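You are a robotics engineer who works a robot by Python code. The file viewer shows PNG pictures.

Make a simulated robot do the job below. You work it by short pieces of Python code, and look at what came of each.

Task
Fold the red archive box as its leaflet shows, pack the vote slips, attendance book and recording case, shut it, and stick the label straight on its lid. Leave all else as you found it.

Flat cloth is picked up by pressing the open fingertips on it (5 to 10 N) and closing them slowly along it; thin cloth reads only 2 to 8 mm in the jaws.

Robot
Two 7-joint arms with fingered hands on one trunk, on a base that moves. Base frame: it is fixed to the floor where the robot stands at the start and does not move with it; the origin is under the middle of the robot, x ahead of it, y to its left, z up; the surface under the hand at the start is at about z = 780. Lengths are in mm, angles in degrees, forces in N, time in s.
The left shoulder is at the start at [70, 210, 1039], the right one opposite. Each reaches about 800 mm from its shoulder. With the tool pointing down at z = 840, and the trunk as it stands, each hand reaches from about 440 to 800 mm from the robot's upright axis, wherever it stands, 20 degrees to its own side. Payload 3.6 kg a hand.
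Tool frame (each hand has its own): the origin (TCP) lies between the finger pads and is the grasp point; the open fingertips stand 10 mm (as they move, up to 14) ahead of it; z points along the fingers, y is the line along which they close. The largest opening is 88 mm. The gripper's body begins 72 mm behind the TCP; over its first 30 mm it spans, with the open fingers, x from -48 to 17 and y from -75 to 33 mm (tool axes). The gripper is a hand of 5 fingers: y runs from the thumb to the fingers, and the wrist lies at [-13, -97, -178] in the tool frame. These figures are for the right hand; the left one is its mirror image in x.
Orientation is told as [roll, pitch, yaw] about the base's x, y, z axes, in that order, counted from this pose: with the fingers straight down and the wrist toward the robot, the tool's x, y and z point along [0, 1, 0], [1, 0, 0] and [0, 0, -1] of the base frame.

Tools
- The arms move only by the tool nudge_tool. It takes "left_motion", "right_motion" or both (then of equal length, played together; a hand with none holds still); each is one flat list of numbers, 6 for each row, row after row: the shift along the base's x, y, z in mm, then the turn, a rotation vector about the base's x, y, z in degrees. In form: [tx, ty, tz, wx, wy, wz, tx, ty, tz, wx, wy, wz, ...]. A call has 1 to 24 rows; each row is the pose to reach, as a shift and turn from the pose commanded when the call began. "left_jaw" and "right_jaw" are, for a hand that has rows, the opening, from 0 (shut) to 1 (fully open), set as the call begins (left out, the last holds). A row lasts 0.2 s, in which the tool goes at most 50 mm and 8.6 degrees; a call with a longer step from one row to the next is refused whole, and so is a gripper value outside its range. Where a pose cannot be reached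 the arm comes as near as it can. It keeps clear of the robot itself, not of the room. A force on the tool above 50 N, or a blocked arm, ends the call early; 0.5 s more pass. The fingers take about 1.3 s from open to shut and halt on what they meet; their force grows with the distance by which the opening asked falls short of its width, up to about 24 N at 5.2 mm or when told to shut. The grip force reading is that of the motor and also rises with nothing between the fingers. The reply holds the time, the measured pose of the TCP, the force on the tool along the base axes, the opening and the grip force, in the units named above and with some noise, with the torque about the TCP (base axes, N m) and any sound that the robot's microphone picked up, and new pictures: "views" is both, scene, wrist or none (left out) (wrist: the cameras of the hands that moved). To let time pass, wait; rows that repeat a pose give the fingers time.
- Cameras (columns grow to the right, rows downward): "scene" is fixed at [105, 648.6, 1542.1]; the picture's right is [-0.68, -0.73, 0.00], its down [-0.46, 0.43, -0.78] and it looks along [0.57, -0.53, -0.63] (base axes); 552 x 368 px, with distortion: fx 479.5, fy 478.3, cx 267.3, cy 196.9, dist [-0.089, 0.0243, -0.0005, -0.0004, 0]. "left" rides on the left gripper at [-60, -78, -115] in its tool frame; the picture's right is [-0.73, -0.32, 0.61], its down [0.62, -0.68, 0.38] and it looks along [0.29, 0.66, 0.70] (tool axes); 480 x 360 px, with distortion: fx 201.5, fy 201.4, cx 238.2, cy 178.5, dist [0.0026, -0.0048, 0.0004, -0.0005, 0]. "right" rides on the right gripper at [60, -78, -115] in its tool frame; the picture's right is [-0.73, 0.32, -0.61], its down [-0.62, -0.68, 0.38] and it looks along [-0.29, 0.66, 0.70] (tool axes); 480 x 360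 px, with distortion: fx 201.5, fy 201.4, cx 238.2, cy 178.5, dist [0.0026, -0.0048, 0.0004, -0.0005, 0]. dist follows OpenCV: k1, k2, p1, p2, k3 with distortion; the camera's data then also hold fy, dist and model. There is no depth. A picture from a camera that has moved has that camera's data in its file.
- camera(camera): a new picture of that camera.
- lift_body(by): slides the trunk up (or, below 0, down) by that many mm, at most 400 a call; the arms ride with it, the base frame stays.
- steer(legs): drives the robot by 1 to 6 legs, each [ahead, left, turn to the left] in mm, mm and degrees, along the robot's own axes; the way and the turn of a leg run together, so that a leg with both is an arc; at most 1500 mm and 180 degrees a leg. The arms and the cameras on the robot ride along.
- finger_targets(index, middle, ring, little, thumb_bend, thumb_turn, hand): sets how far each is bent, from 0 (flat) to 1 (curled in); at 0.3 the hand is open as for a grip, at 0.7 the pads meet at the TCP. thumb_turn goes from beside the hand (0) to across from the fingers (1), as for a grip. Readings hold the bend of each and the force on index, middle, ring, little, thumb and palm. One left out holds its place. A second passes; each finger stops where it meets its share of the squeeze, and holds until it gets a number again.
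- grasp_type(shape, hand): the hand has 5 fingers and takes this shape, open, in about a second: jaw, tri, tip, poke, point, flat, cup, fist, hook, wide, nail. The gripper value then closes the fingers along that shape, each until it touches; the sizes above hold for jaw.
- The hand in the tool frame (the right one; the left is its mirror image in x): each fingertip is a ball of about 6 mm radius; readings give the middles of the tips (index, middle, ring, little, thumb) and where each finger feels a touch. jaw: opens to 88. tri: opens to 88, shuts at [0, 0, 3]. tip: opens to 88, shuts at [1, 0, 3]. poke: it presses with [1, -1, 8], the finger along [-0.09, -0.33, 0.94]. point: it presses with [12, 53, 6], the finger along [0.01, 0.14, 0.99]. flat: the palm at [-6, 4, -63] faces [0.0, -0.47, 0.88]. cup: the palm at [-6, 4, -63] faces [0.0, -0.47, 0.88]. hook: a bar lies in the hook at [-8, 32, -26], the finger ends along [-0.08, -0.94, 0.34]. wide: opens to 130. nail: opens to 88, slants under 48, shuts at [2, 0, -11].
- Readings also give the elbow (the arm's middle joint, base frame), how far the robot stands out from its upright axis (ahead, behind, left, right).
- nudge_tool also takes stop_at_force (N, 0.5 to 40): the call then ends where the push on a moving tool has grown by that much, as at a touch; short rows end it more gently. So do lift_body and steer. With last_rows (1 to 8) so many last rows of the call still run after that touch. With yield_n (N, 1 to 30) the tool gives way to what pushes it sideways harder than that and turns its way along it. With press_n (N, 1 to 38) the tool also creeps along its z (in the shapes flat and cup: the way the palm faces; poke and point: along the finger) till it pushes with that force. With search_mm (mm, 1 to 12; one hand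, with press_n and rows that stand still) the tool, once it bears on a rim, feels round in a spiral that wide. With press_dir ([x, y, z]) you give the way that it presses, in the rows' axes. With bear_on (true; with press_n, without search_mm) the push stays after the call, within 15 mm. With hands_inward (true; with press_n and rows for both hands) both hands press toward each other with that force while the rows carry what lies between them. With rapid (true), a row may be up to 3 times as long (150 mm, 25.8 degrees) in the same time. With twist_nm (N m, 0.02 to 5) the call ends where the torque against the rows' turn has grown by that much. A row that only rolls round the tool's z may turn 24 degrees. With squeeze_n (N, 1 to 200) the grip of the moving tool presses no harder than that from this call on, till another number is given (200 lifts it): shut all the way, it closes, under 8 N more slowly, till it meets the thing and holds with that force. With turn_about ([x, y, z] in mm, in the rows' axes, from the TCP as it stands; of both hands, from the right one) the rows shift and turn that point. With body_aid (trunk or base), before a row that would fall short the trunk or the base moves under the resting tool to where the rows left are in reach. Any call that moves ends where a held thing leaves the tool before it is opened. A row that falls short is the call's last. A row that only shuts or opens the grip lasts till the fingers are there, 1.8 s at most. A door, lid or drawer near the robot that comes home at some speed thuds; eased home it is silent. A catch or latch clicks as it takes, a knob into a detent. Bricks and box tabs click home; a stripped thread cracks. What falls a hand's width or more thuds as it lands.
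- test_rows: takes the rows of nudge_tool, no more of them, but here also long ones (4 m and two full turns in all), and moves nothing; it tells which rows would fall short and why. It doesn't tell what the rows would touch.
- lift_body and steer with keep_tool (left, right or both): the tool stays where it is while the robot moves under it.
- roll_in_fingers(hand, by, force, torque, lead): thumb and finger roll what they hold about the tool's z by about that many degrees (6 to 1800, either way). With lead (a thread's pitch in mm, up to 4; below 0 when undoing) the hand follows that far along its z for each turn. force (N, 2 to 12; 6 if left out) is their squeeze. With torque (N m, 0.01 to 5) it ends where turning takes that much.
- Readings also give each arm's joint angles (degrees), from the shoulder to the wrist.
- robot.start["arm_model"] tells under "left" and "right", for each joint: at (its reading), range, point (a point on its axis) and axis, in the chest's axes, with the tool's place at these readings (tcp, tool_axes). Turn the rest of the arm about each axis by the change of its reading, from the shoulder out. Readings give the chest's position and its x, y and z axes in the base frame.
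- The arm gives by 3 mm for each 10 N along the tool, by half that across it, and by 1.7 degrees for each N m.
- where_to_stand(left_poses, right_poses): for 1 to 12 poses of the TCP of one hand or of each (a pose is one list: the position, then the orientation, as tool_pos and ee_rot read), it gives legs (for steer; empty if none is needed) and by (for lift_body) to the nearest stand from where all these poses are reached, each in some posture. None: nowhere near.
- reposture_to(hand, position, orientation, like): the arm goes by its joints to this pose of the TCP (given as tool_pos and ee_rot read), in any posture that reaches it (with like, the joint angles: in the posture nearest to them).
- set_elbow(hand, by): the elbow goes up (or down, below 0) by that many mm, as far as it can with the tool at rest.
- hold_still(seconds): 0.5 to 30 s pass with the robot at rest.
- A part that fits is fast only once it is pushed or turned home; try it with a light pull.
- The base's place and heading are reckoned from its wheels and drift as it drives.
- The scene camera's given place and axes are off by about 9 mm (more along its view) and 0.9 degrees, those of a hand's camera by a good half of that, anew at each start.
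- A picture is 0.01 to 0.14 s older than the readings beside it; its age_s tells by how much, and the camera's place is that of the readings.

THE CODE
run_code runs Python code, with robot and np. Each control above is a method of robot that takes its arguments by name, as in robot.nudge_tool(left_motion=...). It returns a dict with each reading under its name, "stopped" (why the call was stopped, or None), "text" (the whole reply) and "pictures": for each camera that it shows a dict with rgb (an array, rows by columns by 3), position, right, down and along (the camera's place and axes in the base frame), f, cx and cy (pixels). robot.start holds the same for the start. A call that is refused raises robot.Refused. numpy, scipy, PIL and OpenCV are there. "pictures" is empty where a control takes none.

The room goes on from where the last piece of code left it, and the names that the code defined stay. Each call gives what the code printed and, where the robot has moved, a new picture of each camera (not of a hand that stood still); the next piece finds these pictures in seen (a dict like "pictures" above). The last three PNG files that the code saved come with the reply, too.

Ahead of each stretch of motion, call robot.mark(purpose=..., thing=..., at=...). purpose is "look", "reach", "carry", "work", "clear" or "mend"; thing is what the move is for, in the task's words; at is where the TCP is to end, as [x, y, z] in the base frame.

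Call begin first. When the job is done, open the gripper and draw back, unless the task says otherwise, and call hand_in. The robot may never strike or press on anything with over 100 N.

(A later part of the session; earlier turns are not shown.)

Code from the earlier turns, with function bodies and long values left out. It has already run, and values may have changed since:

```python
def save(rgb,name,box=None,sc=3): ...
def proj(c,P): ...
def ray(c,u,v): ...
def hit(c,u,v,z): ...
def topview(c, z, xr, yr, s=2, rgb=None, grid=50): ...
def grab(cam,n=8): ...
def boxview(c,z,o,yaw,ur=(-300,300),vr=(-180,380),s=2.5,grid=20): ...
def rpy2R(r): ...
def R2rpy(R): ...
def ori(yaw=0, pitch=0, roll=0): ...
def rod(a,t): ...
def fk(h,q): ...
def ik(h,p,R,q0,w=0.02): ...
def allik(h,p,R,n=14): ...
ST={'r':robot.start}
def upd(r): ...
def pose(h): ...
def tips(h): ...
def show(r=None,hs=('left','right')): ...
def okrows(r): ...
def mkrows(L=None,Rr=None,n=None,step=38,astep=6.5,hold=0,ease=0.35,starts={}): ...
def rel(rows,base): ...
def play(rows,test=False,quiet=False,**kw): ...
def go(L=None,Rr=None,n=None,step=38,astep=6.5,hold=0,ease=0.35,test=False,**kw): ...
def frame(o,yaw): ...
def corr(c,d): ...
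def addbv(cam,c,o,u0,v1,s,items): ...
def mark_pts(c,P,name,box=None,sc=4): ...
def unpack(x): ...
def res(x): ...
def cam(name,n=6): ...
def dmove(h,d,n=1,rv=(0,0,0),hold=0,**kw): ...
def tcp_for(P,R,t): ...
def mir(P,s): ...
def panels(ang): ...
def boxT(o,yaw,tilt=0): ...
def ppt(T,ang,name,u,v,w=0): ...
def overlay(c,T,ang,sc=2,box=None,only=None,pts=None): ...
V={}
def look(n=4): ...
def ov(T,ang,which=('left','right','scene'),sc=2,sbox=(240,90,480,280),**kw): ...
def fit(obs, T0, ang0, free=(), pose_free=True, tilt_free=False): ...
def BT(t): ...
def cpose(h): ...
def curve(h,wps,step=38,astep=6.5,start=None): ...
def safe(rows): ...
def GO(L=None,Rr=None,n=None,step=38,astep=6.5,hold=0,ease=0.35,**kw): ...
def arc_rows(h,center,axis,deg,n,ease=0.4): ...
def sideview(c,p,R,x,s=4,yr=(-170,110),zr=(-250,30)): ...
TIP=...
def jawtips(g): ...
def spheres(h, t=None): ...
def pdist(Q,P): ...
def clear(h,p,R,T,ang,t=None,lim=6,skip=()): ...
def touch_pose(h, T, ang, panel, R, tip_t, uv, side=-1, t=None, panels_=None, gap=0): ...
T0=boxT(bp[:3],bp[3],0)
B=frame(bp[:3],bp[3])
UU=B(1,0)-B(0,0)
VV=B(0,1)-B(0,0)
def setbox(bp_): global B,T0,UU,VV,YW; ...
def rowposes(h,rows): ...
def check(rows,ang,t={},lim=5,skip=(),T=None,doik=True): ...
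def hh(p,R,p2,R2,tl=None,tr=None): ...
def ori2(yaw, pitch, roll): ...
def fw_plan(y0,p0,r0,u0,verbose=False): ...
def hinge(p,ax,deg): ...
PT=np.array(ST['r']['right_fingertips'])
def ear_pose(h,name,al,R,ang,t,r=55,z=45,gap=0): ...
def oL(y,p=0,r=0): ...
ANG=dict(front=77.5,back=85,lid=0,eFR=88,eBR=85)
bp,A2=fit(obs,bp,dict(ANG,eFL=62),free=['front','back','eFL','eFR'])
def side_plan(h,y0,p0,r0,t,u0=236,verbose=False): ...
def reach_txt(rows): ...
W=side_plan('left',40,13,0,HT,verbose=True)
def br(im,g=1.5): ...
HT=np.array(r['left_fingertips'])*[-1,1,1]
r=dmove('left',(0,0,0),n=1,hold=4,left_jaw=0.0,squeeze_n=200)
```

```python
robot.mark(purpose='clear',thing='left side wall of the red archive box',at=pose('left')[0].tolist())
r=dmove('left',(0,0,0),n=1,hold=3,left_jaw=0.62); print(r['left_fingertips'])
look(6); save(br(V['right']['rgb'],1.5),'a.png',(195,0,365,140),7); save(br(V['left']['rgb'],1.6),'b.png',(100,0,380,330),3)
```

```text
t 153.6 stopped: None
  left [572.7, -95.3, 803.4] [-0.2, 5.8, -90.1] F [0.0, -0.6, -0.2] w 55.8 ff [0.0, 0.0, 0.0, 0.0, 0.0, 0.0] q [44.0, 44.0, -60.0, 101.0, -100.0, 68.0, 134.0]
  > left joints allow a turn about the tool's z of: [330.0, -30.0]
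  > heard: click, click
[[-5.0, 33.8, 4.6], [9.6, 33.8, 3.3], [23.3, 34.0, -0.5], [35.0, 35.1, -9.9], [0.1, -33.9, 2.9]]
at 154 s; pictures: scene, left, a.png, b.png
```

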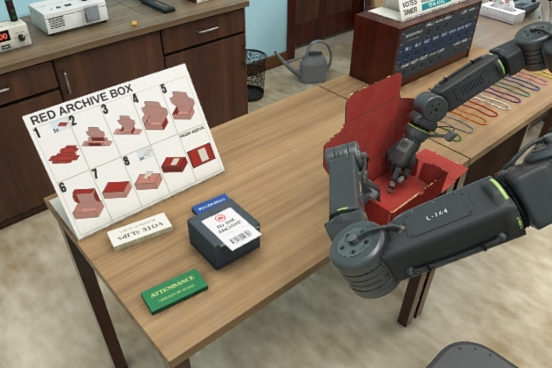

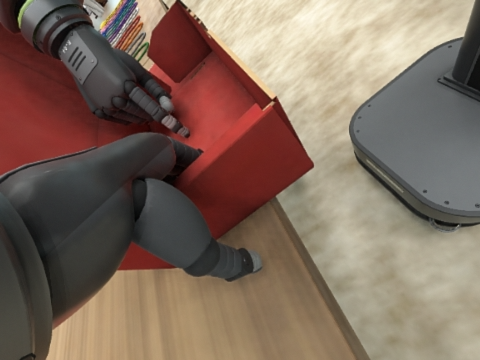

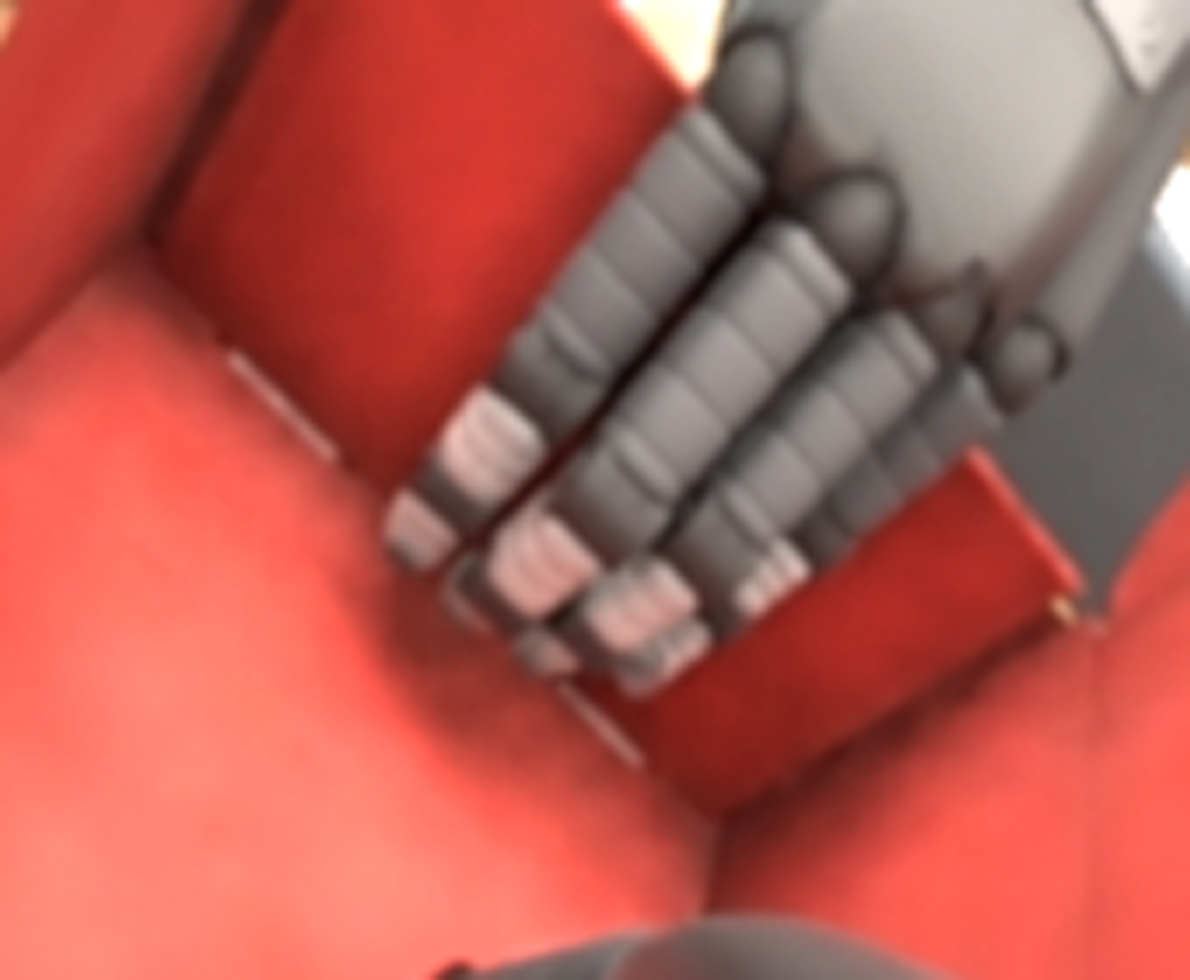

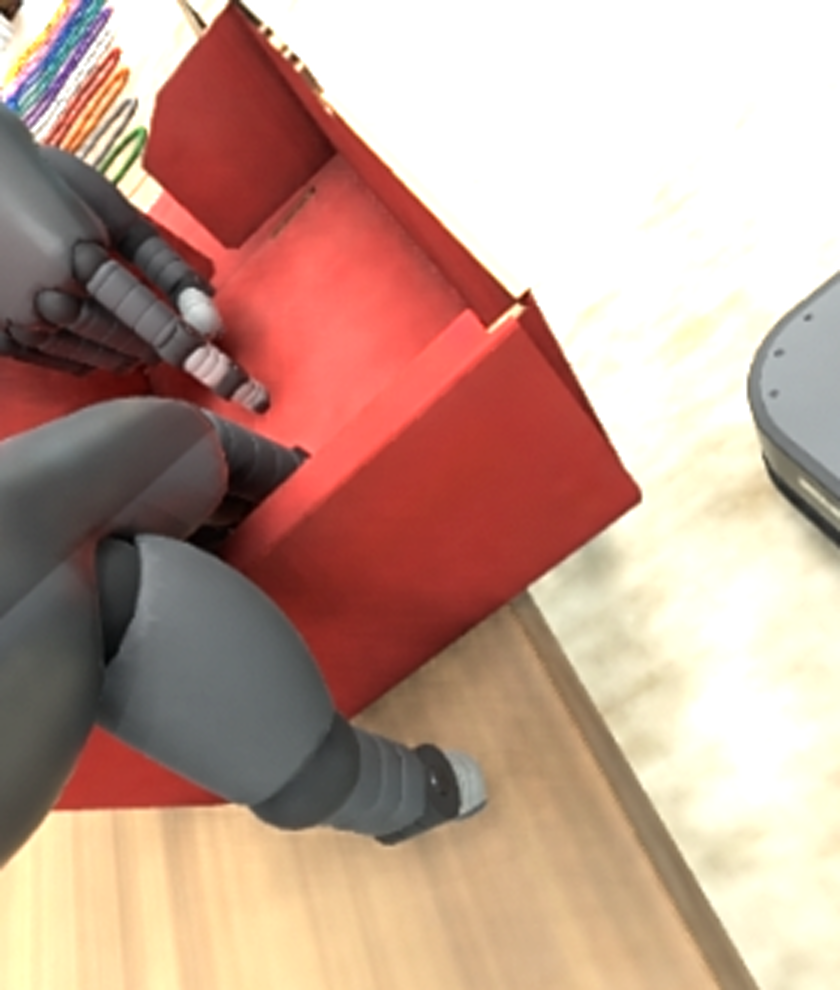

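```python
print('HT',HT, 'bp',bp,'ANG',ANG)
ANG.update(oL=90,iL=180)
look()
ov(T0,ANG)
show()
```

```text
HT [[ 11.3  38.6   5.2]
 [ -9.8  34.4   6.5]
 [-23.3  39.6   2.7]
 [-40.1  48.6 -16.1]
 [  0.9  -1.9   1.9]] bp (np.float64(578.6351151389471), np.float64(-217.18659640200914), 782.3, np.float64(-1.0103946190304984), np.float64(-0.0016325096247844458)) ANG {'front': 88, 'back': 84, 'lid': 0, 'eFR': 88, 'eBR': 85, 'eFL': 87, 'eBL': 87}
t 153.6 stopped: None
  left [572.7, -95.3, 803.4] [-0.2, 5.8, -90.1] F [0.0, -0.6, -0.2] w 55.8 ff [0.0, 0.0, 0.0, 0.0, 0.0, 0.0] q [44.0, 44.0, -60.0, 101.0, -100.0, 68.0, 134.0]
  right [598.7, -292.6, 793.1] [-0.2, 5.8, 83.5] F [0.4, 4.7, 17.6] w 80.3 ff [17.3, 0.1, 0.0, 0.0, 0.1, 0.0] q [84.0, 34.0, -116.0, 95.0, 101.0, -33.0, -34.0]
  > left joints allow a turn about the tool's z of: [330.0, -30.0]
  > heard: click, click
at 154 s; pictures: a.png, b.png, c.png
```

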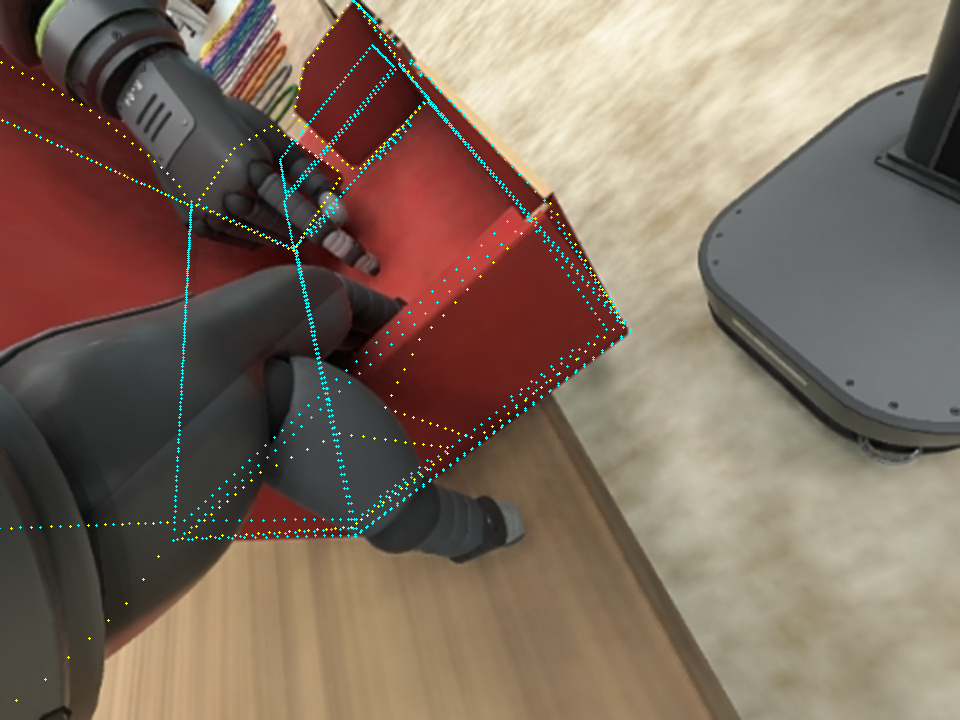

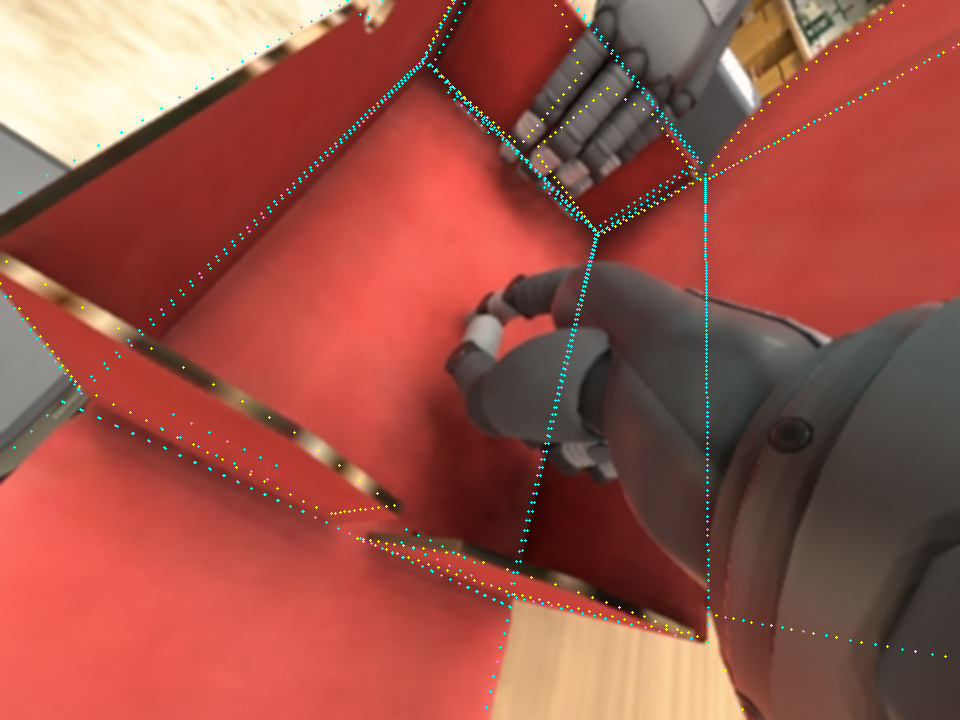

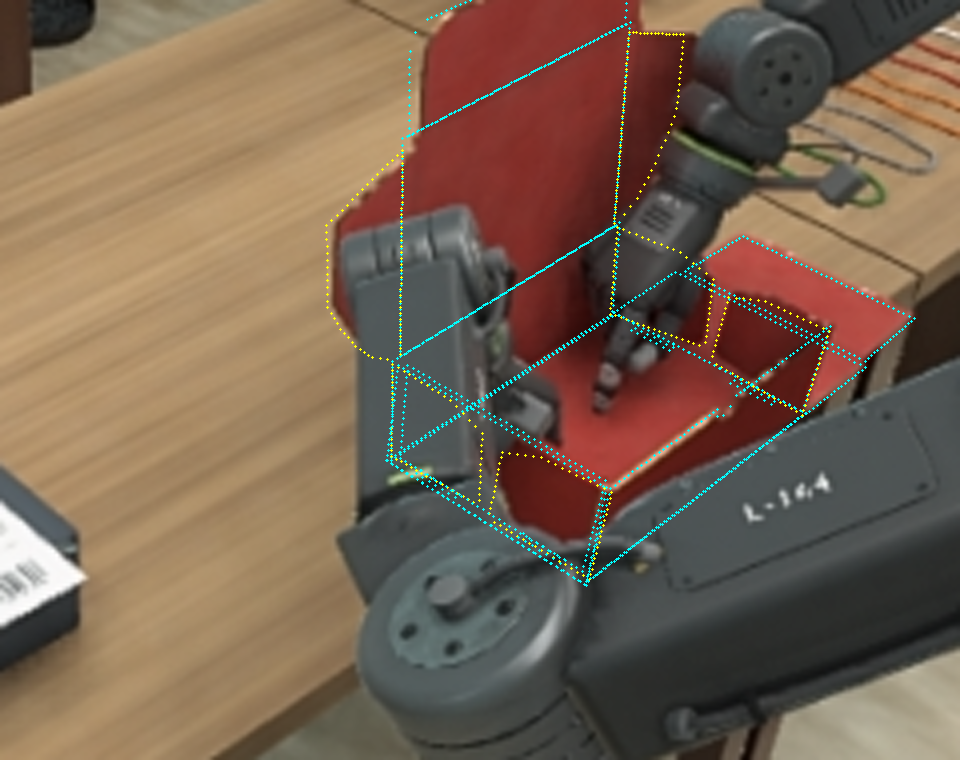

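```python
pl,Rl=cpose('left')
Ti=np.linalg.inv(T0)
def inB(P): 
    P=np.atleast_2d(P); return (Ti@np.c_[P,np.ones(len(P))].T).T[:,:3]
print(inB(pl).round(1)); print(inB(tips('left')).round(1))
print(jawtips(0.95))
tJ=jawtips(0.95)
for du in (15,20,25):
    p=pl+UU*du+[0,0,-2.5]
    print(du,inB(p+(tJ*[-1,1,1])@Rl.T).round(1).tolist(),clear('left',p,Rl,T0,ANG,t=tJ,lim=12))
WR=side_plan('right',40,13,0,HT,verbose=True)
```

```text
[[-121.8   -8.1   21.1]]
[[ -88.5  -12.6   13.1]
 [ -88.6    2.    14.4]
 [ -88.3   15.8   18.1]
 [ -86.4   27.5   27.3]
 [-155.8   -8.5   21.6]]
[[  5.    46.85   2.81]
 [ -9.    47.8    3.76]
 [-23.    47.8    0.76]
 [-36.    46.   -14.94]
 [  0.   -47.85   1.86]]
15 [[-60.4, -12.4, 11.1], [-59.7, 1.7, 10.0], [-59.7, 15.7, 12.9], [-60.1, 28.7, 28.7], [-154.5, -8.8, 21.6]] ['base:mT+4@(-60,2,10)', 'oL:t+8@(-201,-11,-20)', 'table:mT+6']
20 [[-55.4, -12.4, 11.1], [-54.7, 1.7, 10.0], [-54.7, 15.7, 12.9], [-55.1, 28.7, 28.7], [-149.5, -8.8, 21.6]] ['base:mT+4@(-55,2,10)', 'eFL:t+11@(-184,-146,-19)', 'oL:t+4@(-201,-11,-15)', 'iL:t+9@(-191,-11,19)', 'table:mT+6']
25 [[-50.4, -12.4, 11.1], [-49.7, 1.7, 10.0], [-49.7, 15.7, 12.9], [-50.1, 28.7, 28.7], [-144.5, -8.8, 21.6]] ['base:mT+4@(-50,2,10)', 'eFL:t+7@(-184,-136,-18)', 'oL:t-0@(-201,-11,-10)', 'iL:t+5@(-191,-11,14)', 'table:mT+6']
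0 0 [ 485. -467.  699.] ['iR:palm+0@(278,-67,-12)', 'table:l-2']
20 0 [ 493. -487.  763.] ['iR:i+0@(260,-76,-8)', 'table:r-6']
42 0 [ 510. -481.  829.] ['iR:i+0@(270,-58,-10)']
66 4 [ 539. -433.  885.] ['iR:i-0@(265,-37,-9)']
88 12 [ 564. -374.  908.] ['iR:iT-0@(253,-21,-8)']
90 50 [ 567. -330.  897.] ['iR:iT+0@(259,-19,-8)']
at 154 s; pictures: none, as the robot has not moved
```

```python
A0=dict(ANG); ANG.update(oL=0,iL=0)
WL_=side_plan('left',40,13,0,HT,verbose=True)
ANG.update(A0)
try: print([(p.round(),R2rpy(R).round() if hasattr(R2rpy(R),'round') else R2rpy(R)) for p,R in W])
except Exception as e: print(e)
print(ori(40,13,0).round(2))
for p,R in WR: print(inB(p+HT@R.T).round())
```

```text
0 0 [494.  36. 699.] ['iL:palm+0@(-278,-67,-12)', 'table:l+10']
20 0 [503.  55. 763.] ['iL:i+0@(-260,-76,-8)', 'table:r+3']
42 0 [519.  49. 829.] ['iL:i+0@(-270,-58,-10)']
66 4 [546.  -0. 885.] ['iL:i+0@(-265,-37,-9)']
88 12 [570. -60. 908.] ['iL:iT-0@(-253,-21,-8)']
90 50 [ 571. -104.  897.] ['iL:iT+0@(-259,-19,-8)']
[(array([471.,  57., 717.]), array([  0., -13., -42.])), (array([482.,  71., 769.]), array([  0., -13., -49.])), (array([504.,  60., 830.]), array([ -0., -15., -60.])), (array([540.,  15., 870.]), array([  0., -22., -77.])), (array([569., -35., 889.]), array([  0., -20., -88.])), (array([570., -76., 878.]), array([  0., -20., -88.]))]
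[[-0.64  0.75  0.17]
 [ 0.77  0.63  0.14]
 [-0.    0.22 -0.97]]
[[218. -67. -80.]
 [236. -56. -82.]
 [243. -44. -78.]
 [253. -30. -57.]
 [252. -90. -86.]]
[[235. -63. -16.]
 [252. -50. -18.]
 [258. -37. -13.]
 [266. -22.   7.]
 [272. -82. -22.]]
[[226. -54.  51.]
 [240. -38.  49.]
 [243. -24.  54.]
 [248.  -8.  75.]
 [265. -66.  44.]]
[[177. -38. 113.]
 [186. -18. 110.]
 [186.  -4. 115.]
 [189.  13. 136.]
 [217. -37. 101.]]
[[118. -21. 134.]
 [123.  -0. 132.]
 [120.  14. 137.]
 [119.  31. 158.]
 [158. -13. 123.]]
[[ 74. -19. 123.]
 [ 79.   2. 120.]
 [ 76.  16. 126.]
 [ 75.  33. 146.]
 [114. -11. 112.]]
at 154 s; pictures: none, as the robot has not moved
```

```python
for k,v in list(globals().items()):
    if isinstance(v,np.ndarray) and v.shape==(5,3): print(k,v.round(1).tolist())
print({k:np.round(v,1).tolist() for k,v in TIP.items()})
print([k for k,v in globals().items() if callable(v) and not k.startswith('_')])
print(inB(np.array([p for p,R in W])).round(1))
```

```text
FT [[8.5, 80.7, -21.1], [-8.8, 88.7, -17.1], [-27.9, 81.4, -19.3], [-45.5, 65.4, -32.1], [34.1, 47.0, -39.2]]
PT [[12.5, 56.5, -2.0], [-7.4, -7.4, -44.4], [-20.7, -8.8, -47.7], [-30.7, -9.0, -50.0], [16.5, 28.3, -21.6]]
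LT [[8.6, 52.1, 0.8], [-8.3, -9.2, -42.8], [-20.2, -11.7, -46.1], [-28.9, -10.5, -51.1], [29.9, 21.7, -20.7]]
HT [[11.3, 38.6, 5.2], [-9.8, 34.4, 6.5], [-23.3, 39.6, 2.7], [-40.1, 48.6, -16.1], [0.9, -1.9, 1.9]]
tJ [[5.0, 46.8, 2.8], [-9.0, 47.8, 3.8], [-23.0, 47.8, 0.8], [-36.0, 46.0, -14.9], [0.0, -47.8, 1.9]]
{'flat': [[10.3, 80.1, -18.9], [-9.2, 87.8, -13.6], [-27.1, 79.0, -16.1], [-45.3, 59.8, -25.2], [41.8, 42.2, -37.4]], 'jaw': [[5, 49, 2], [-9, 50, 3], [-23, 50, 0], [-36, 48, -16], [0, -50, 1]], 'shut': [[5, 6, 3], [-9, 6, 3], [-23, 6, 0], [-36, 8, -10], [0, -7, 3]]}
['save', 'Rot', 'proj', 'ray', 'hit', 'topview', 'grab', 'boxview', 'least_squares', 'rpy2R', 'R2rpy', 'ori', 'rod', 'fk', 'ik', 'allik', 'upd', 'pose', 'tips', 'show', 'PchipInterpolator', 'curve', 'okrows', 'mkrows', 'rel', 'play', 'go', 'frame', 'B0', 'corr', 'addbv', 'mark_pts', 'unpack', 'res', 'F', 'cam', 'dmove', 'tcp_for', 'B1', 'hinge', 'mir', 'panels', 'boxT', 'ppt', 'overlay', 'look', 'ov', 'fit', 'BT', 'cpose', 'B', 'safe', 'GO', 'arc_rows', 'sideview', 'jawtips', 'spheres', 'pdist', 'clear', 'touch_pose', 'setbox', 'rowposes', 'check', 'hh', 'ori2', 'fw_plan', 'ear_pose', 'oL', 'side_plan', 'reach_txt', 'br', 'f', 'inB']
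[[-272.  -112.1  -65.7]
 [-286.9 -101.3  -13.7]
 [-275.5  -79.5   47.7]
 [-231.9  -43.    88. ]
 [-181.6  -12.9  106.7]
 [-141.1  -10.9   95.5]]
at 154 s; pictures: none, as the robot has not moved
```

```python
t0=np.array([[7.5,64.5,-3],[-9,68,-0.5],[-25,64,-3],[-40,55,-18],[1,-7,3]])
ANG.update(oL=0,iL=0); WL_=side_plan('left',40,13,0,t0,verbose=True); ANG.update(oL=90,iL=180)
print()
for y0,p0,r0,u0 in [(40,13,0,236),(40,16,0,236),(45,16,0,240),(35,16,0,236),(40,20,0,236)]:
    print(y0,p0,r0,u0); WR=side_plan('right',y0,p0,r0,t0,u0=u0,verbose=True)
```

```text
0 0 [472.  57. 719.] ['iL:m+0@(-254,-76,-7)']
20 0 [483.  72. 769.] ['iL:m+0@(-271,-68,-10)', 'table:rT+9']
42 0 [504.  60. 831.] ['iL:m+0@(-269,-45,-9)']
66 4 [540.  16. 871.] ['iL:iT+0@(-247,-35,-8)']
88 12 [570. -35. 889.] ['iL:mT+0@(-250,-0,-8)']
90 50 [571. -76. 878.] ['iL:mT+0@(-254,2,-8)']

40 13 0 236
0 0 [ 462. -488.  719.] ['iR:m+0@(254,-76,-7)', 'table:lT+2']
20 0 [ 473. -503.  769.] ['iR:m+0@(271,-68,-10)', 'table:rT+0']
42 0 [ 495. -491.  831.] ['iR:m+0@(269,-45,-9)']
66 4 [ 532. -449.  871.] ['iR:iT+0@(247,-35,-8)']
88 12 [ 563. -399.  889.] ['iR:mT+0@(250,0,-8)']
90 50 [ 566. -358.  878.] ['iR:mT+0@(254,2,-8)']
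40 16 0 236
0 0 [ 463. -487.  719.] ['iR:m+0@(255,-78,-5)', 'table:lT+1']
20 0 [ 473. -501.  768.] ['iR:m+0@(272,-70,-9)', 'table:rT+2']
42 0 [ 495. -490.  828.] ['iR:m+0@(270,-46,-9)']
66 4 [ 532. -449.  871.] ['iR:iT+0@(247,-35,-8)']
88 12 [ 563. -399.  889.] ['iR:mT+0@(250,0,-8)']
90 50 [ 566. -358.  878.] ['iR:mT+0@(254,2,-8)']
45 16 0 240
0 0 [ 466. -496.  717.] ['iR:m+0@(261,-76,-7)', 'table:lT+0']
20 0 [ 476. -508.  772.] ['iR:m+0@(269,-63,-9)', 'table:rT+6']
42 0 [ 498. -494.  832.] ['iR:m+0@(274,-45,-8)']
66 4 [ 533. -451.  874.] ['iR:iT+0@(251,-35,-8)']
88 12 [ 563. -399.  889.] ['iR:mT+0@(250,0,-8)']
90 50 [ 566. -358.  878.] ['iR:mT+0@(254,2,-8)']
35 16 0 236
0 0 [ 460. -482.  721.] ['iR:m+0@(248,-73,-9)', 'table:lT+4']
20 0 [ 470. -498.  767.] ['iR:m+0@(270,-71,-9)', 'table:rT+1']
42 0 [ 493. -488.  828.] ['iR:m-0@(269,-46,-9)']
66 4 [ 531. -449.  870.] ['iR:iT-0@(247,-35,-8)']
88 12 [ 563. -399.  889.] ['iR:mT+0@(250,0,-8)']
90 50 [ 566. -358.  878.] ['iR:mT+0@(254,2,-8)']
40 20 0 236
0 0 [ 464. -486.  718.] ['iR:m+0@(251,-74,-9)', 'table:lT+1']
20 0 [ 474. -499.  766.] ['iR:m+0@(273,-71,-9)', 'table:rT+4']
42 0 [ 496. -487.  825.] ['iR:m+0@(270,-47,-9)']
66 4 [ 532. -449.  871.] ['iR:iT+0@(247,-35,-8)']
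88 12 [ 563. -399.  889.] ['iR:mT+0@(250,0,-8)']
90 50 [ 566. -358.  878.] ['iR:mT+0@(254,2,-8)']
at 154 s; pictures: none, as the robot has not moved
```

```python
pl,Rl=cpose('left'); p=pl+UU*17+[0,0,-4]
robot.mark(purpose='work',thing='red archive box (hold the base down)',at=(p+[0,0,-4]).round().tolist())
r=GO(L=[(p,Rl)],n=3,left_jaw=0.95)
r=dmove('left',[0,0,0],n=5,press_n=18,press_dir=[0,0,-1],bear_on=True)
print(inB(tips('left')).round(1))
```

```text
t 154.7 stopped: None
  left [573.7, -113.2, 798.8] [-0.2, 5.8, -90.1] F [-0.4, 0.9, 0.5] w 81.3 ff [0.0, 0.1, 0.0, 0.0, 1.0, 0.0] q [44.0, 42.0, -61.0, 101.0, -102.0, 67.0, 136.0]
  > left joints allow a turn about the tool's z of: [330.0, -50.0]
t 156.4 stopped: None
  left [575.3, -114.6, 796.0] [0.3, 4.3, -90.0] F [-0.1, 5.4, 20.2] w 80.7 ff [0.0, 16.8, 0.0, 0.1, 2.9, 0.0] q [43.0, 42.0, -61.0, 100.0, -101.0, 66.0, 134.0]
  > left joints allow a turn about the tool's z of: [330.0, -30.0]
[[ -56.7   -9.3    6.3]
 [ -57.1    4.7    7.1]
 [ -55.1   18.6   10.9]
 [ -58.2   30.4   24.4]
 [-151.4   -5.6   15.4]]
at 156 s; pictures: scene, left
```

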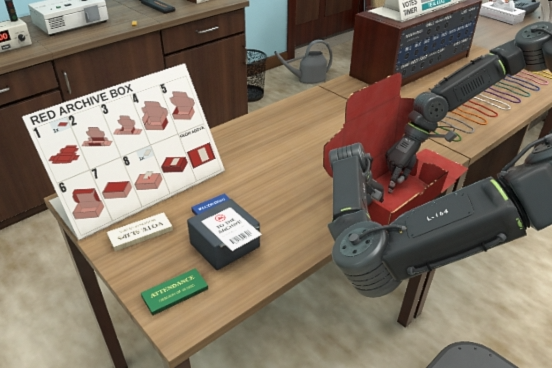

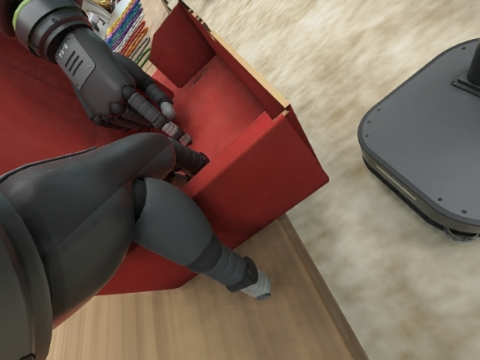

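```python
WR=side_plan('right',40,15,0,t0)
WR[0]=(WR[0][0]-VV*6+[0,0,3],WR[0][1]); WR[1]=(WR[1][0]-VV*6+[0,0,3],WR[1][1])
for (p,R),th in zip(WR,(0,20)): print(p.round(),clear('right',p,R,T0,dict(ANG,oR=th),t=t0,lim=12))
pr,Rr_=cpose('right')
W0,R0w=WR[0]
path=[(pr+[0,0,45],Rr_),(pr+[0,0,92]+UU*15,Rr_),(B(200,-70,112),ori(68,4)),(W0-VV*52+[0,0,75],ori(46,13)),(W0-VV*46+[0,0,12],R0w)]
rows=mkrows(Rr=path,step=44)
check(rows,ANG,t={'right':PT},lim=10)
print(len(rows['right']))
```

```text
[ 456. -487.  722.] ['iR:m+2@(250,-78,-8)', 'table:lT+6']
[ 467. -502.  771.] ['iR:m-1@(272,-75,-7)', 'table:rT+5']
14 rows; right hand would fall short: row 12 (row 12: joint 3 at its end (1 is at the shoulder); short by 6.0 mm and 1.0 degrees; another posture of the arm reaches the last pose; with body_aid the robot looks for a place from which the rows are in reach)
right fingertips at the last pose, as now bent (base frame): [[441.0, -450.0, 744.0], [402.0, -508.0, 778.0], [408.0, -520.0, 782.0], [414.0, -528.0, 785.0], [415.0, -467.0, 761.0]]
14
at 156 s; pictures: scene
```

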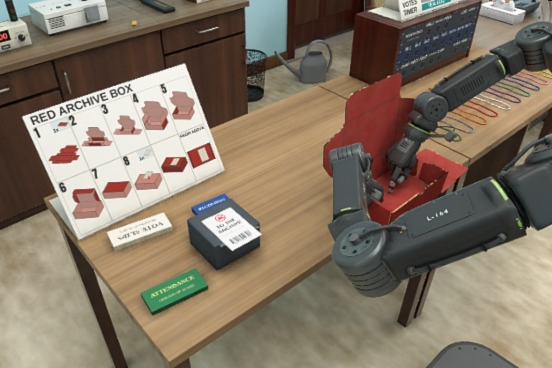

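```python
for dv1,dz1,yw,pt in [(40,70,46,13),(36,60,44,13),(40,60,42,10),(34,50,42,12)]:
    path=[(pr+[0,0,45],Rr_),(pr+[0,0,92]+UU*15,Rr_),(B(200,-60,108),ori(66,4)),(W0-VV*dv1+[0,0,dz1],ori(yw,pt)),(W0-VV*36+[0,0,6],R0w)]
    rows=mkrows(Rr=path,step=44)
    print(dv1,dz1,yw,pt,reach_txt(rows))
    for i,(p,R) in enumerate(rowposes('right',rows)):
        c=clear('right',p,R,T0,ANG,t=PT,lim=10)
        if c: print('  ',i,c)
    print('  open hand there',clear('right',*path[-1],T0,ANG,t=t0,lim=20))
    rows=mkrows(Rr=path+[(W0-VV*20,R0w),(W0-[0,0,7],R0w)]+WR[:5],step=44); print('  all',reach_txt(rows))
```

```text
40 70 46 13 right hand would fall short: row 12 (row 12: joint 3 at its end (1 is at the shoulder); short by 13.0 mm and 2.0 degrees; another posture of the arm reaches the last pose; with body_aid the robot looks for a place from which the rows are in reach)
  open hand there []
  all right hand would fall short: row 11, 15, 16, 17, 18, 19, 20, 21, 22, 23 (row 11: joint 3 at its end (1 is at the shoulder); short by 4.0 mm and 1.0 degrees; another posture of the arm reaches the last pose; with body_aid the robot looks for a place from which the rows are in reach)
36 60 44 13 every row is in reach
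  open hand there []
  all right hand would fall short: row 16, 17, 18, 19, 20, 21, 22, 23, 24 (row 16: joint 3, 7 at its end (1 is at the shoulder); short by 21.0 mm and 4.0 degrees; another posture of the arm reaches the last pose; with body_aid the robot looks for a place from which the rows are in reach)
40 60 42 10 every row is in reach
  open hand there []
  all right hand would fall short: row 15, 16, 17, 18, 19, 20, 21, 22, 23 (row 15: joint 3, 7 at its end (1 is at the shoulder); short by 7.0 mm and 1.0 degrees; another posture of the arm reaches the last pose; with body_aid the robot looks for a place from which the rows are in reach)
34 50 42 12 every row is in reach
  open hand there []
  all right hand would fall short: row 15, 16, 17, 18, 19, 20, 21, 22, 23 (row 15: joint 3, 7 at its end (1 is at the shoulder); short by 8.0 mm and 1.0 degrees; another posture of the arm reaches the last pose; with body_aid the robot looks for a place from which the rows are in reach)
at 156 s; pictures: scene
```

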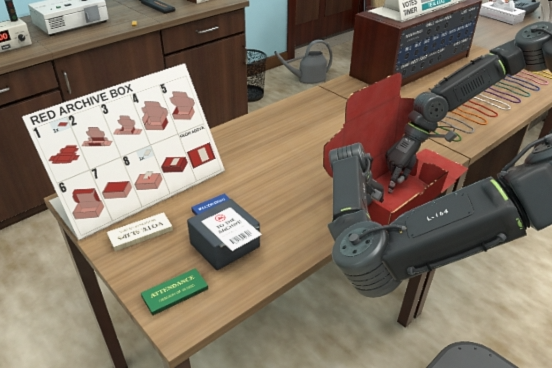

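```python
CH=np.array(ST['r']['chest position']); print(ST['r']['chest axes'])
q=np.array(ST['r']['left_joint angles']); QL=[]
for p,R in W[::-1]:
    q,e,mg=ik('left',p-CH,R,q); QL.append(q); print('L',p.round(),q.round(),round(e,1),round(mg))
full=[(W0-VV*44+[0,0,10],R0w),(W0-[0,0,7],R0w)]+WR
for p,R in full:
    print(p.round(),[(q.round().tolist(),round(mg)) for q,e,mg in allik('right',p-CH,R,n=16)])
```

```text
[[1.0, -0.0037, 0.0007], [0.0037, 1.0, -0.0014], [-0.0007, 0.0014, 1.0]]
L [570. -76. 878.] [ 62.  61. -82. 103. -50.  46. 104.] 0.0 35
L [569. -35. 889.] [ 64.  66. -84. 101. -44.  50.  98.] 0.0 31
L [540.  15. 870.] [ 45.  78. -70. 107. -40.  42.  93.] 0.0 37
L [504.  60. 830.] [ 24.  87. -61. 115. -43.  24.  98.] 0.0 29
L [482.  71. 769.] [ 15.  85. -64. 114. -28.   8.  82.] 0.0 30
L [471.  57. 717.] [ -4.  76. -49. 111. -13.  -0.  62.] 0.0 33
[ 412. -487.  732.] [([-9.0, 84.0, -57.0, 121.0, 100.0, 16.0, -52.0], 23), ([-42.0, 20.0, 20.0, 121.0, -107.0, 52.0, 116.0], 23), ([159.0, 97.0, 136.0, 121.0, 101.0, 14.0, -53.0], 11), ([-8.0, 84.0, -58.0, 121.0, -80.0, -16.0, 128.0], 23), ([-42.0, 21.0, 19.0, 121.0, 73.0, -52.0, -64.0], 23), ([-48.0, 69.0, -9.0, 121.0, -156.0, 2.0, -164.0], 8), ([-46.0, 72.0, -12.0, 121.0, -48.0, -3.0, 89.0], 20), ([-34.0, 80.0, -30.0, 121.0, -78.0, -11.0, 124.0], 23)]
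[ 456. -487.  715.] [([8.0, 78.0, -68.0, 113.0, 102.0, 10.0, -51.0], 31), ([-34.0, 29.0, 10.0, 113.0, 73.0, -44.0, -58.0], 31), ([-20.0, 72.0, -34.0, 113.0, -30.0, -2.0, 75.0], 31), ([-23.0, 71.0, -30.0, 113.0, -154.0, 2.0, -162.0], 10), ([-33.0, 27.0, 12.0, 113.0, -108.0, 47.0, 120.0], 31)]
[ 456. -487.  722.] [([10.0, 80.0, -70.0, 115.0, 104.0, 11.0, -52.0], 29), ([-21.0, 74.0, -34.0, 115.0, -34.0, -3.0, 80.0], 29), ([-34.0, 27.0, 13.0, 115.0, -108.0, 48.0, 122.0], 29), ([-25.0, 72.0, -28.0, 115.0, -154.0, 2.0, -162.0], 10), ([164.0, 105.0, 141.0, 115.0, -58.0, -4.0, 105.0], 6), ([-34.0, 30.0, 11.0, 115.0, 73.0, -45.0, -57.0], 29), ([166.0, 104.0, 138.0, 115.0, 116.0, 5.0, -69.0], 4)]
[ 467. -502.  771.] [([-40.0, 68.0, 0.0, 118.0, 98.0, -20.0, -56.0], 26), ([6.0, 87.0, -59.0, 118.0, 25.0, 5.0, 29.0], 26), ([-35.0, 41.0, 13.0, 118.0, 82.0, -48.0, -55.0], 26), ([17.0, 87.0, -70.0, 118.0, -149.0, -5.0, -158.0], 14), ([-34.0, 41.0, 14.0, 118.0, -98.0, 48.0, 124.0], 26)]
[ 495. -490.  829.] [([16.0, 89.0, -55.0, 118.0, -37.0, 19.0, 92.0], 26), ([-31.0, 72.0, 2.0, 118.0, 110.0, -34.0, -64.0], 26), ([-29.0, 83.0, -7.0, 118.0, -53.0, 24.0, 105.0], 26), ([-49.0, 108.0, -2.0, 118.0, -144.0, -19.0, -153.0], 17)]
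[ 532. -449.  871.] [([41.0, 79.0, -68.0, 111.0, -42.0, 39.0, 96.0], 33), ([3.0, 66.0, -18.0, 111.0, 116.0, -52.0, -70.0], 29), ([-55.0, 126.0, 4.0, 111.0, -143.0, -37.0, -149.0], 11)]
[ 563. -399.  889.] [([62.0, 67.0, -82.0, 104.0, -47.0, 47.0, 102.0], 34), ([-62.0, 133.0, 19.0, 104.0, 21.0, 38.0, 48.0], 4)]
[ 566. -358.  878.] [([41.0, 58.0, -56.0, 105.0, 114.0, -52.0, -65.0], 29), ([61.0, 62.0, -82.0, 105.0, -52.0, 42.0, 107.0], 39)]
at 156 s; pictures: none, as the robot has not moved
```

```python
qr=np.array(ST['r']['right_joint angles'])
pre=(W0-VV*46+[0,0,14],R0w)
qe,e,mg=ik('right',pre[0]-CH,pre[1],np.array([-8,78,-52,120,-15,5,62.]),w=0.3); print(qe.round(),e,mg)
for mid in [(pr+[0,0,95]+UU*10,Rr_),(B(170,-70,112),ori(70,0)),(B(215,-110,110),ori(62,4)),(B(240,-150,80),ori(55,6))]:
    qs,e,mg=ik('right',mid[0]-CH,mid[1],qr,w=0.3); print('start',qs.round(),round(e,1))
    for s in np.linspace(0,1,11):
        p,R,_=fk('right',qs+(qe-qs)*s); p=p+CH
        print('   ',inB(p)[0].round(),np.round(R2rpy(R)),clear('right',p,R,T0,ANG,t=PT,lim=25))
```

```text
[-49.  71.  -8. 122. -21.  -2.  61.] 0.12891319296003081 16.75555311235351
start [  87.   42. -104.  103.   99.  -47.  -29.] 0.0
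    [ 86.  21. 100.] [-0.  6. 83.] ['lid:l+22@(65,231,30)']
    [76. 15. 67.] [ 1.  0. 76.] ['lid:l+23@(67,199,31)']
    [78. 10. 39.] [ 2. -5. 66.] ['lid:l+25@(78,163,32)', 'eBR:lT+17@(164,159,15)']
    [92.  4. 14.] [ 4. -9. 57.] ['base:iT+20@(38,23,26)', 'eBR:rT-4@(181,129,2)', 'eFR:t+1@(181,-144,7)', 'table:iT+22']
    [116.  -5.  -7.] [  5. -12.  48.] ['base:iT+2@(67,22,8)', 'eBR:r-8@(169,100,-2)', 'eFR:t-9@(175,-111,-2)', 'oR:m+13@(113,11,20)', 'table:iT+4']
    [148. -19. -25.] [  5. -15.  40.] ['base:i-5@(106,13,1)', 'eBR:i-5@(188,93,2)', 'eFR:tT-2@(179,-79,-6)', 'oR:m-5@(148,-3,2)', 'iR:lT+15@(188,-11,18)', 'table:iT-6']
    [182. -39. -39.] [  4. -16.  35.] ['base:i+20@(144,-4,-11)', 'eBR:i+24@(199,66,-26)', 'eFR:i+23@(185,-72,-31)', 'oR:t-9@(175,-47,-1)', 'iR:l-6@(213,-20,0)', 'table:m-8']
    [216. -64. -46.] [  3. -17.  32.] ['oR:i-7@(185,-35,-2)', 'iR:r-8@(230,-41,-2)', 'table:r-8']
    [243. -94. -49.] [  1. -17.  32.] ['oR:i+12@(212,-65,-5)', 'iR:l-7@(271,-69,-2)', 'table:iT+10']
    [ 262. -127.  -49.] [  0. -17.  35.] ['iR:i+19@(225,-96,-12)']
    [ 272. -163.  -47.] [  0. -15.  40.] []
start [  83.   71. -102.  130.   85.  -41.  -15.] 0.1
    [170. -70. 112.] [ 0. -0. 70.] []
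    [165. -59.  93.] [-1. -3. 65.] ['eFR:iT+24@(147,-174,7)']
    [163. -51.  75.] [-2. -7. 59.] ['eFR:iT+12@(159,-159,7)']
    [165. -47.  58.] [ -2. -11.  54.] ['eFR:iT-0@(167,-145,3)']
    [172. -47.  42.] [ -1. -14.  49.] ['eBR:iT+25@(219,124,1)', 'eFR:iT-2@(171,-132,-6)']
    [183. -52.  27.] [ -1. -16.  45.] ['eFR:iT+11@(169,-119,-19)']
    [197. -63.  11.] [ -0. -18.  42.] ['oR:iT+24@(152,-32,30)']
    [214. -79.  -4.] [ -0. -19.  40.] ['oR:iT+10@(170,-47,16)', 'iR:m+18@(214,-67,25)', 'table:iT+13']
    [ 232. -101.  -19.] [ -0. -19.  39.] ['oR:iT-5@(189,-68,1)', 'iR:iT+3@(189,-68,1)', 'table:iT+22']
    [ 252. -129.  -33.] [ -0. -18.  39.] ['oR:i+21@(211,-98,-5)', 'iR:i+19@(211,-98,-5)']
    [ 272. -163.  -47.] [  0. -15.  40.] []
start [  77.   88. -102.  138.   82.  -34.  -16.] 0.1
    [ 215. -110.  110.] [ 0. -4. 62.] []
    [217. -96.  93.] [-2. -5. 59.] []
    [216. -86.  78.] [-4. -6. 56.] []
    [214. -79.  63.] [-5. -9. 54.] []
    [212. -76.  49.] [ -5. -11.  51.] []
    [211. -77.  34.] [ -4. -14.  49.] []
    [214. -83.  19.] [ -3. -16.  47.] []
    [221. -94.   4.] [ -2. -18.  44.] ['oR:iT+16@(174,-65,22)']
    [ 233. -110.  -13.] [ -1. -18.  42.] ['oR:iT+2@(187,-81,7)', 'iR:iT+9@(187,-81,7)']
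    [ 250. -134.  -30.] [ -1. -17.  41.] ['oR:iT+23@(205,-102,-11)', 'iR:i+25@(208,-104,-2)']
    [ 272. -163.  -47.] [  0. -15.  40.] []
start [  69.   97. -107.  141.   69.  -23.  -12.] 0.2
    [ 240. -150.   80.] [ 0. -6. 55.] []
    [ 244. -139.   68.] [-2. -6. 55.] []
    [ 241. -129.   56.] [-4. -6. 55.] []
    [ 235. -121.   45.] [-5. -8. 55.] []
    [ 227. -116.   34.] [ -5. -10.  54.] []
    [ 221. -114.   23.] [ -4. -13.  53.] []
    [ 218. -116.   11.] [ -3. -15.  51.] ['oR:iT+25@(167,-92,27)']
    [ 220. -120.   -2.] [ -2. -17.  49.] ['oR:iT+18@(171,-95,16)']
    [ 230. -129.  -16.] [ -1. -17.  46.] ['oR:iT+19@(182,-102,3)']
    [ 247. -143.  -31.] [ -0. -17.  43.] []
    [ 272. -163.  -47.] [  0. -15.  40.] []
at 156 s; pictures: none, as the robot has not moved
```

```python
def jpath(h,q0,q1,t,ang,n=11,lim=40,pr_=True):
    worst=[]
    for s in np.linspace(0,1,n):
        p,R,_=fk(h,q0+(q1-q0)*s); p=p+CH
        c=clear(h,p,R,T0,ang,t=t,lim=lim)
        if pr_: print('   ',inB(p)[0].round(),np.round(R2rpy(R)),c)
for st in [(pr+[0,0,115]+UU*50-VV*25,ori(80,-4)),(B(190,-30,125),ori(76,0))]:
  qs,e,mg=ik('right',st[0]-CH,st[1],qr,w=0.3); print('start',qs.round(),round(e,1))
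  for end,like in [((B(275,-150,60),ori(45,14)),[0,90,-50,130,100,-5,-50]),((B(275,-150,60),ori(45,14)),[0,90,-50,130,-30,15,85])]:
    qe,e,mg=ik('right',end[0]-CH,end[1],np.array(like,float),w=3); print('end',qe.round(),round(e,1),round(mg))
    jpath('right',qs,qe,PT,ANG,n=9)
```

```text
start [  88.   53. -103.  112.   98.  -47.  -27.] 0.0
end [  2. 104. -58. 136. 103.  10. -43.] 1.6 8
    [126.  -4. 120.] [ 0.  4. 80.] []
    [128. -25.  98.] [ 4. -4. 75.] []
    [139. -44.  81.] [  6. -10.  69.] ['eFR:tT+34@(146,-185,3)']
    [158. -61.  69.] [  8. -14.  63.] ['front:iT+26@(104,-162,30)', 'eFR:iT+15@(145,-162,11)']
    [182. -79.  59.] [  9. -16.  56.] ['front:iT+18@(131,-155,17)', 'eFR:iT+11@(134,-155,-16)']
    [209. -97.  54.] [  8. -17.  51.] ['front:iT+38@(160,-150,4)', 'eFR:iT+38@(121,-150,-45)']
    [ 235. -115.   52.] [  6. -16.  47.] []
    [ 258. -133.   54.] [  3. -15.  45.] []
    [ 274. -149.   60.] [ -0. -14.  45.] []
end [ 18. 102. -69. 137. -35.  -5.  95.] 8.7 7
    [126.  -4. 120.] [ 0.  4. 80.] []
    [153.   4.  90.] [-3.  2. 67.] ['eBR:iT+29@(185,160,24)', 'eFR:iT+37@(207,-164,21)', 'dR:l+38@(145,214,46)']
    [181.   5.  70.] [-5. -2. 55.] ['eBR:iT+3@(173,144,-8)', 'eFR:iT+30@(220,-146,-10)']
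    [210.  -0.  57.] [-6. -6. 47.] ['eBR:iT+33@(173,136,-41)']
    [235. -13.  53.] [ -6. -11.  41.] []
    [253. -34.  54.] [ -6. -14.  38.] []
    [265. -64.  57.] [ -5. -16.  38.] []
    [ 270. -102.   60.] [ -3. -15.  41.] []
    [ 272. -147.   60.] [  0. -12.  45.] []
start [  86.   69. -101.  119.  102.  -45.  -35.] 0.0
end [  2. 104. -58. 136. 103.  10. -43.] 1.6 8
    [190. -30. 125.] [ 0.  0. 76.] []
    [189. -46. 106.] [ 2. -6. 71.] []
    [195. -61.  91.] [  4. -10.  66.] ['eFR:iT+35@(145,-179,-24)']
    [206. -76.  78.] [  5. -13.  61.] ['front:iT+39@(152,-170,17)', 'eFR:iT+38@(135,-170,-37)']
    [220. -91.  69.] [  5. -14.  56.] []
    [ 236. -106.   63.] [  5. -15.  51.] []
    [ 252. -121.   60.] [  3. -15.  48.] []
    [ 265. -136.   59.] [  2. -14.  46.] []
    [ 274. -149.   60.] [ -0. -14.  45.] []
end [ 18. 102. -69. 137. -35.  -5.  95.] 8.7 7
    [190. -30. 125.] [ 0.  0. 76.] []
    [216. -23.  96.] [-3.  1. 63.] []
    [241. -21.  77.] [-6. -1. 53.] []
    [261. -23.  67.] [-8. -4. 45.] []
    [276. -32.  63.] [-9. -8. 40.] []
    [283. -48.  63.] [ -9. -12.  38.] []
    [283. -73.  64.] [ -7. -14.  39.] []
    [ 278. -106.   63.] [ -4. -14.  41.] []
    [ 272. -147.   60.] [  0. -12.  45.] []
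at 156 s; pictures: none, as the robot has not moved
```

```python
st=(B(195,-35,125),ori(75,0)); end=(B(277,-158,30),ori(42,14))
qs,e,mg=ik('right',st[0]-CH,st[1],qr,w=0.3); qe,e,mg=ik('right',end[0]-CH,end[1],np.array([-3,95,-55,131,100,10,-50.]),w=3); print(qe.round(),e,mg)
jpath('right',qs,qe,PT,ANG,n=9)
rows=mkrows(Rr=[(pr+[0,0,45],Rr_),(pr+[0,0,92]+UU*20,Rr_),st],step=44)
check(rows,ANG,t={'right':PT},lim=12)
robot.mark(purpose='reach',thing='right side wall of the red archive box',at=W0.round().tolist())
r=play(safe(rows))
```

```text
[ -4. 100. -58. 133. 105.  16. -48.] 0.7296298265542386 10.51706807366449
    [195. -35. 125.] [ 0.  0. 75.] []
    [191. -50. 103.] [ 2. -6. 71.] []
    [193. -65.  85.] [  4. -10.  66.] ['front:iT+35@(138,-174,23)', 'eFR:iT+30@(140,-174,-23)']
    [202. -80.  69.] [  5. -13.  60.] ['front:iT+31@(148,-162,13)', 'eFR:iT+30@(130,-162,-34)']
    [215. -95.  56.] [  6. -15.  55.] []
    [ 231. -111.   46.] [  5. -16.  50.] []
    [ 247. -127.   38.] [  4. -16.  47.] []
    [ 264. -143.   33.] [  2. -15.  44.] []
    [ 277. -158.   30.] [  0. -14.  42.] []
5 rows; every row is in reach
right fingertips at the last pose, as now bent (base frame): [[542.0, -364.0, 904.0], [546.0, -423.0, 954.0], [558.0, -428.0, 959.0], [568.0, -430.0, 962.0], [532.0, -387.0, 928.0]]
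t 158.9 stopped: None
  right [538.4, -417.5, 905.2] [-0.2, 1.9, 75.4] F [0.4, 0.2, -0.4] w 0.0 ff [0.1, 0.1, 0.0, 0.0, 0.0, 0.1] q [98.0, 69.0, -116.0, 120.0, 103.0, -42.0, -35.0]
  > right joints allow a turn about the tool's z of: [160.0, -160.0]
at 159 s; pictures: scene, right, left
```

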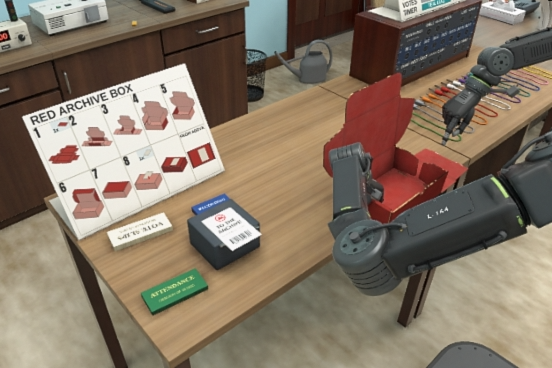

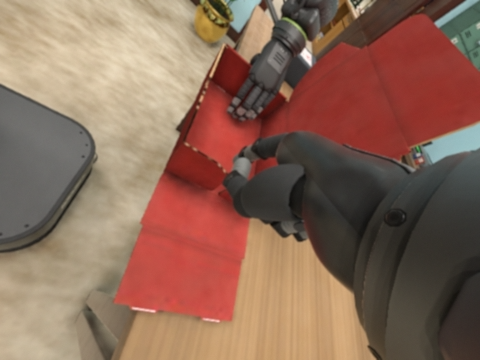

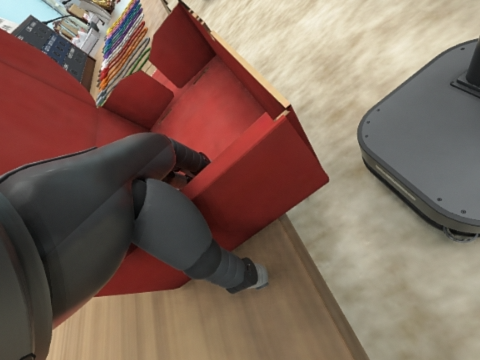

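```python
look()
edge=np.array([[543.6+0.0465*(y+225),y,780.5] for y in range(-540,-200,20)])
ov(T0,ANG,which=('right','left'),pts=edge)
qr=np.array(ST['r']['right_joint angles']); CH=np.array(ST['r']['chest position'])
jpath('right',qr,qe,PT,ANG,n=9)
```

```text
[200. -38. 124.] [-0.  2. 76.] []
    [188. -54. 102.] [ 2. -5. 72.] ['eFR:iT+38@(146,-186,-16)']
    [187. -69.  85.] [  5. -11.  67.] ['front:iT+29@(131,-174,19)', 'eFR:iT+27@(136,-174,-17)']
    [194. -83.  70.] [  6. -14.  61.] ['front:iT+24@(141,-164,10)', 'eFR:iT+24@(126,-164,-26)']
    [208. -98.  58.] [  7. -16.  55.] ['front:iT+35@(157,-153,-0)', 'eFR:iT+36@(117,-153,-43)']
    [ 226. -113.   48.] [  6. -16.  50.] []
    [ 246. -128.   40.] [  5. -16.  46.] []
    [ 264. -143.   36.] [  3. -15.  43.] []
    [ 279. -158.   33.] [  0. -14.  42.] []
at 160 s; pictures: a.png, b.png
```

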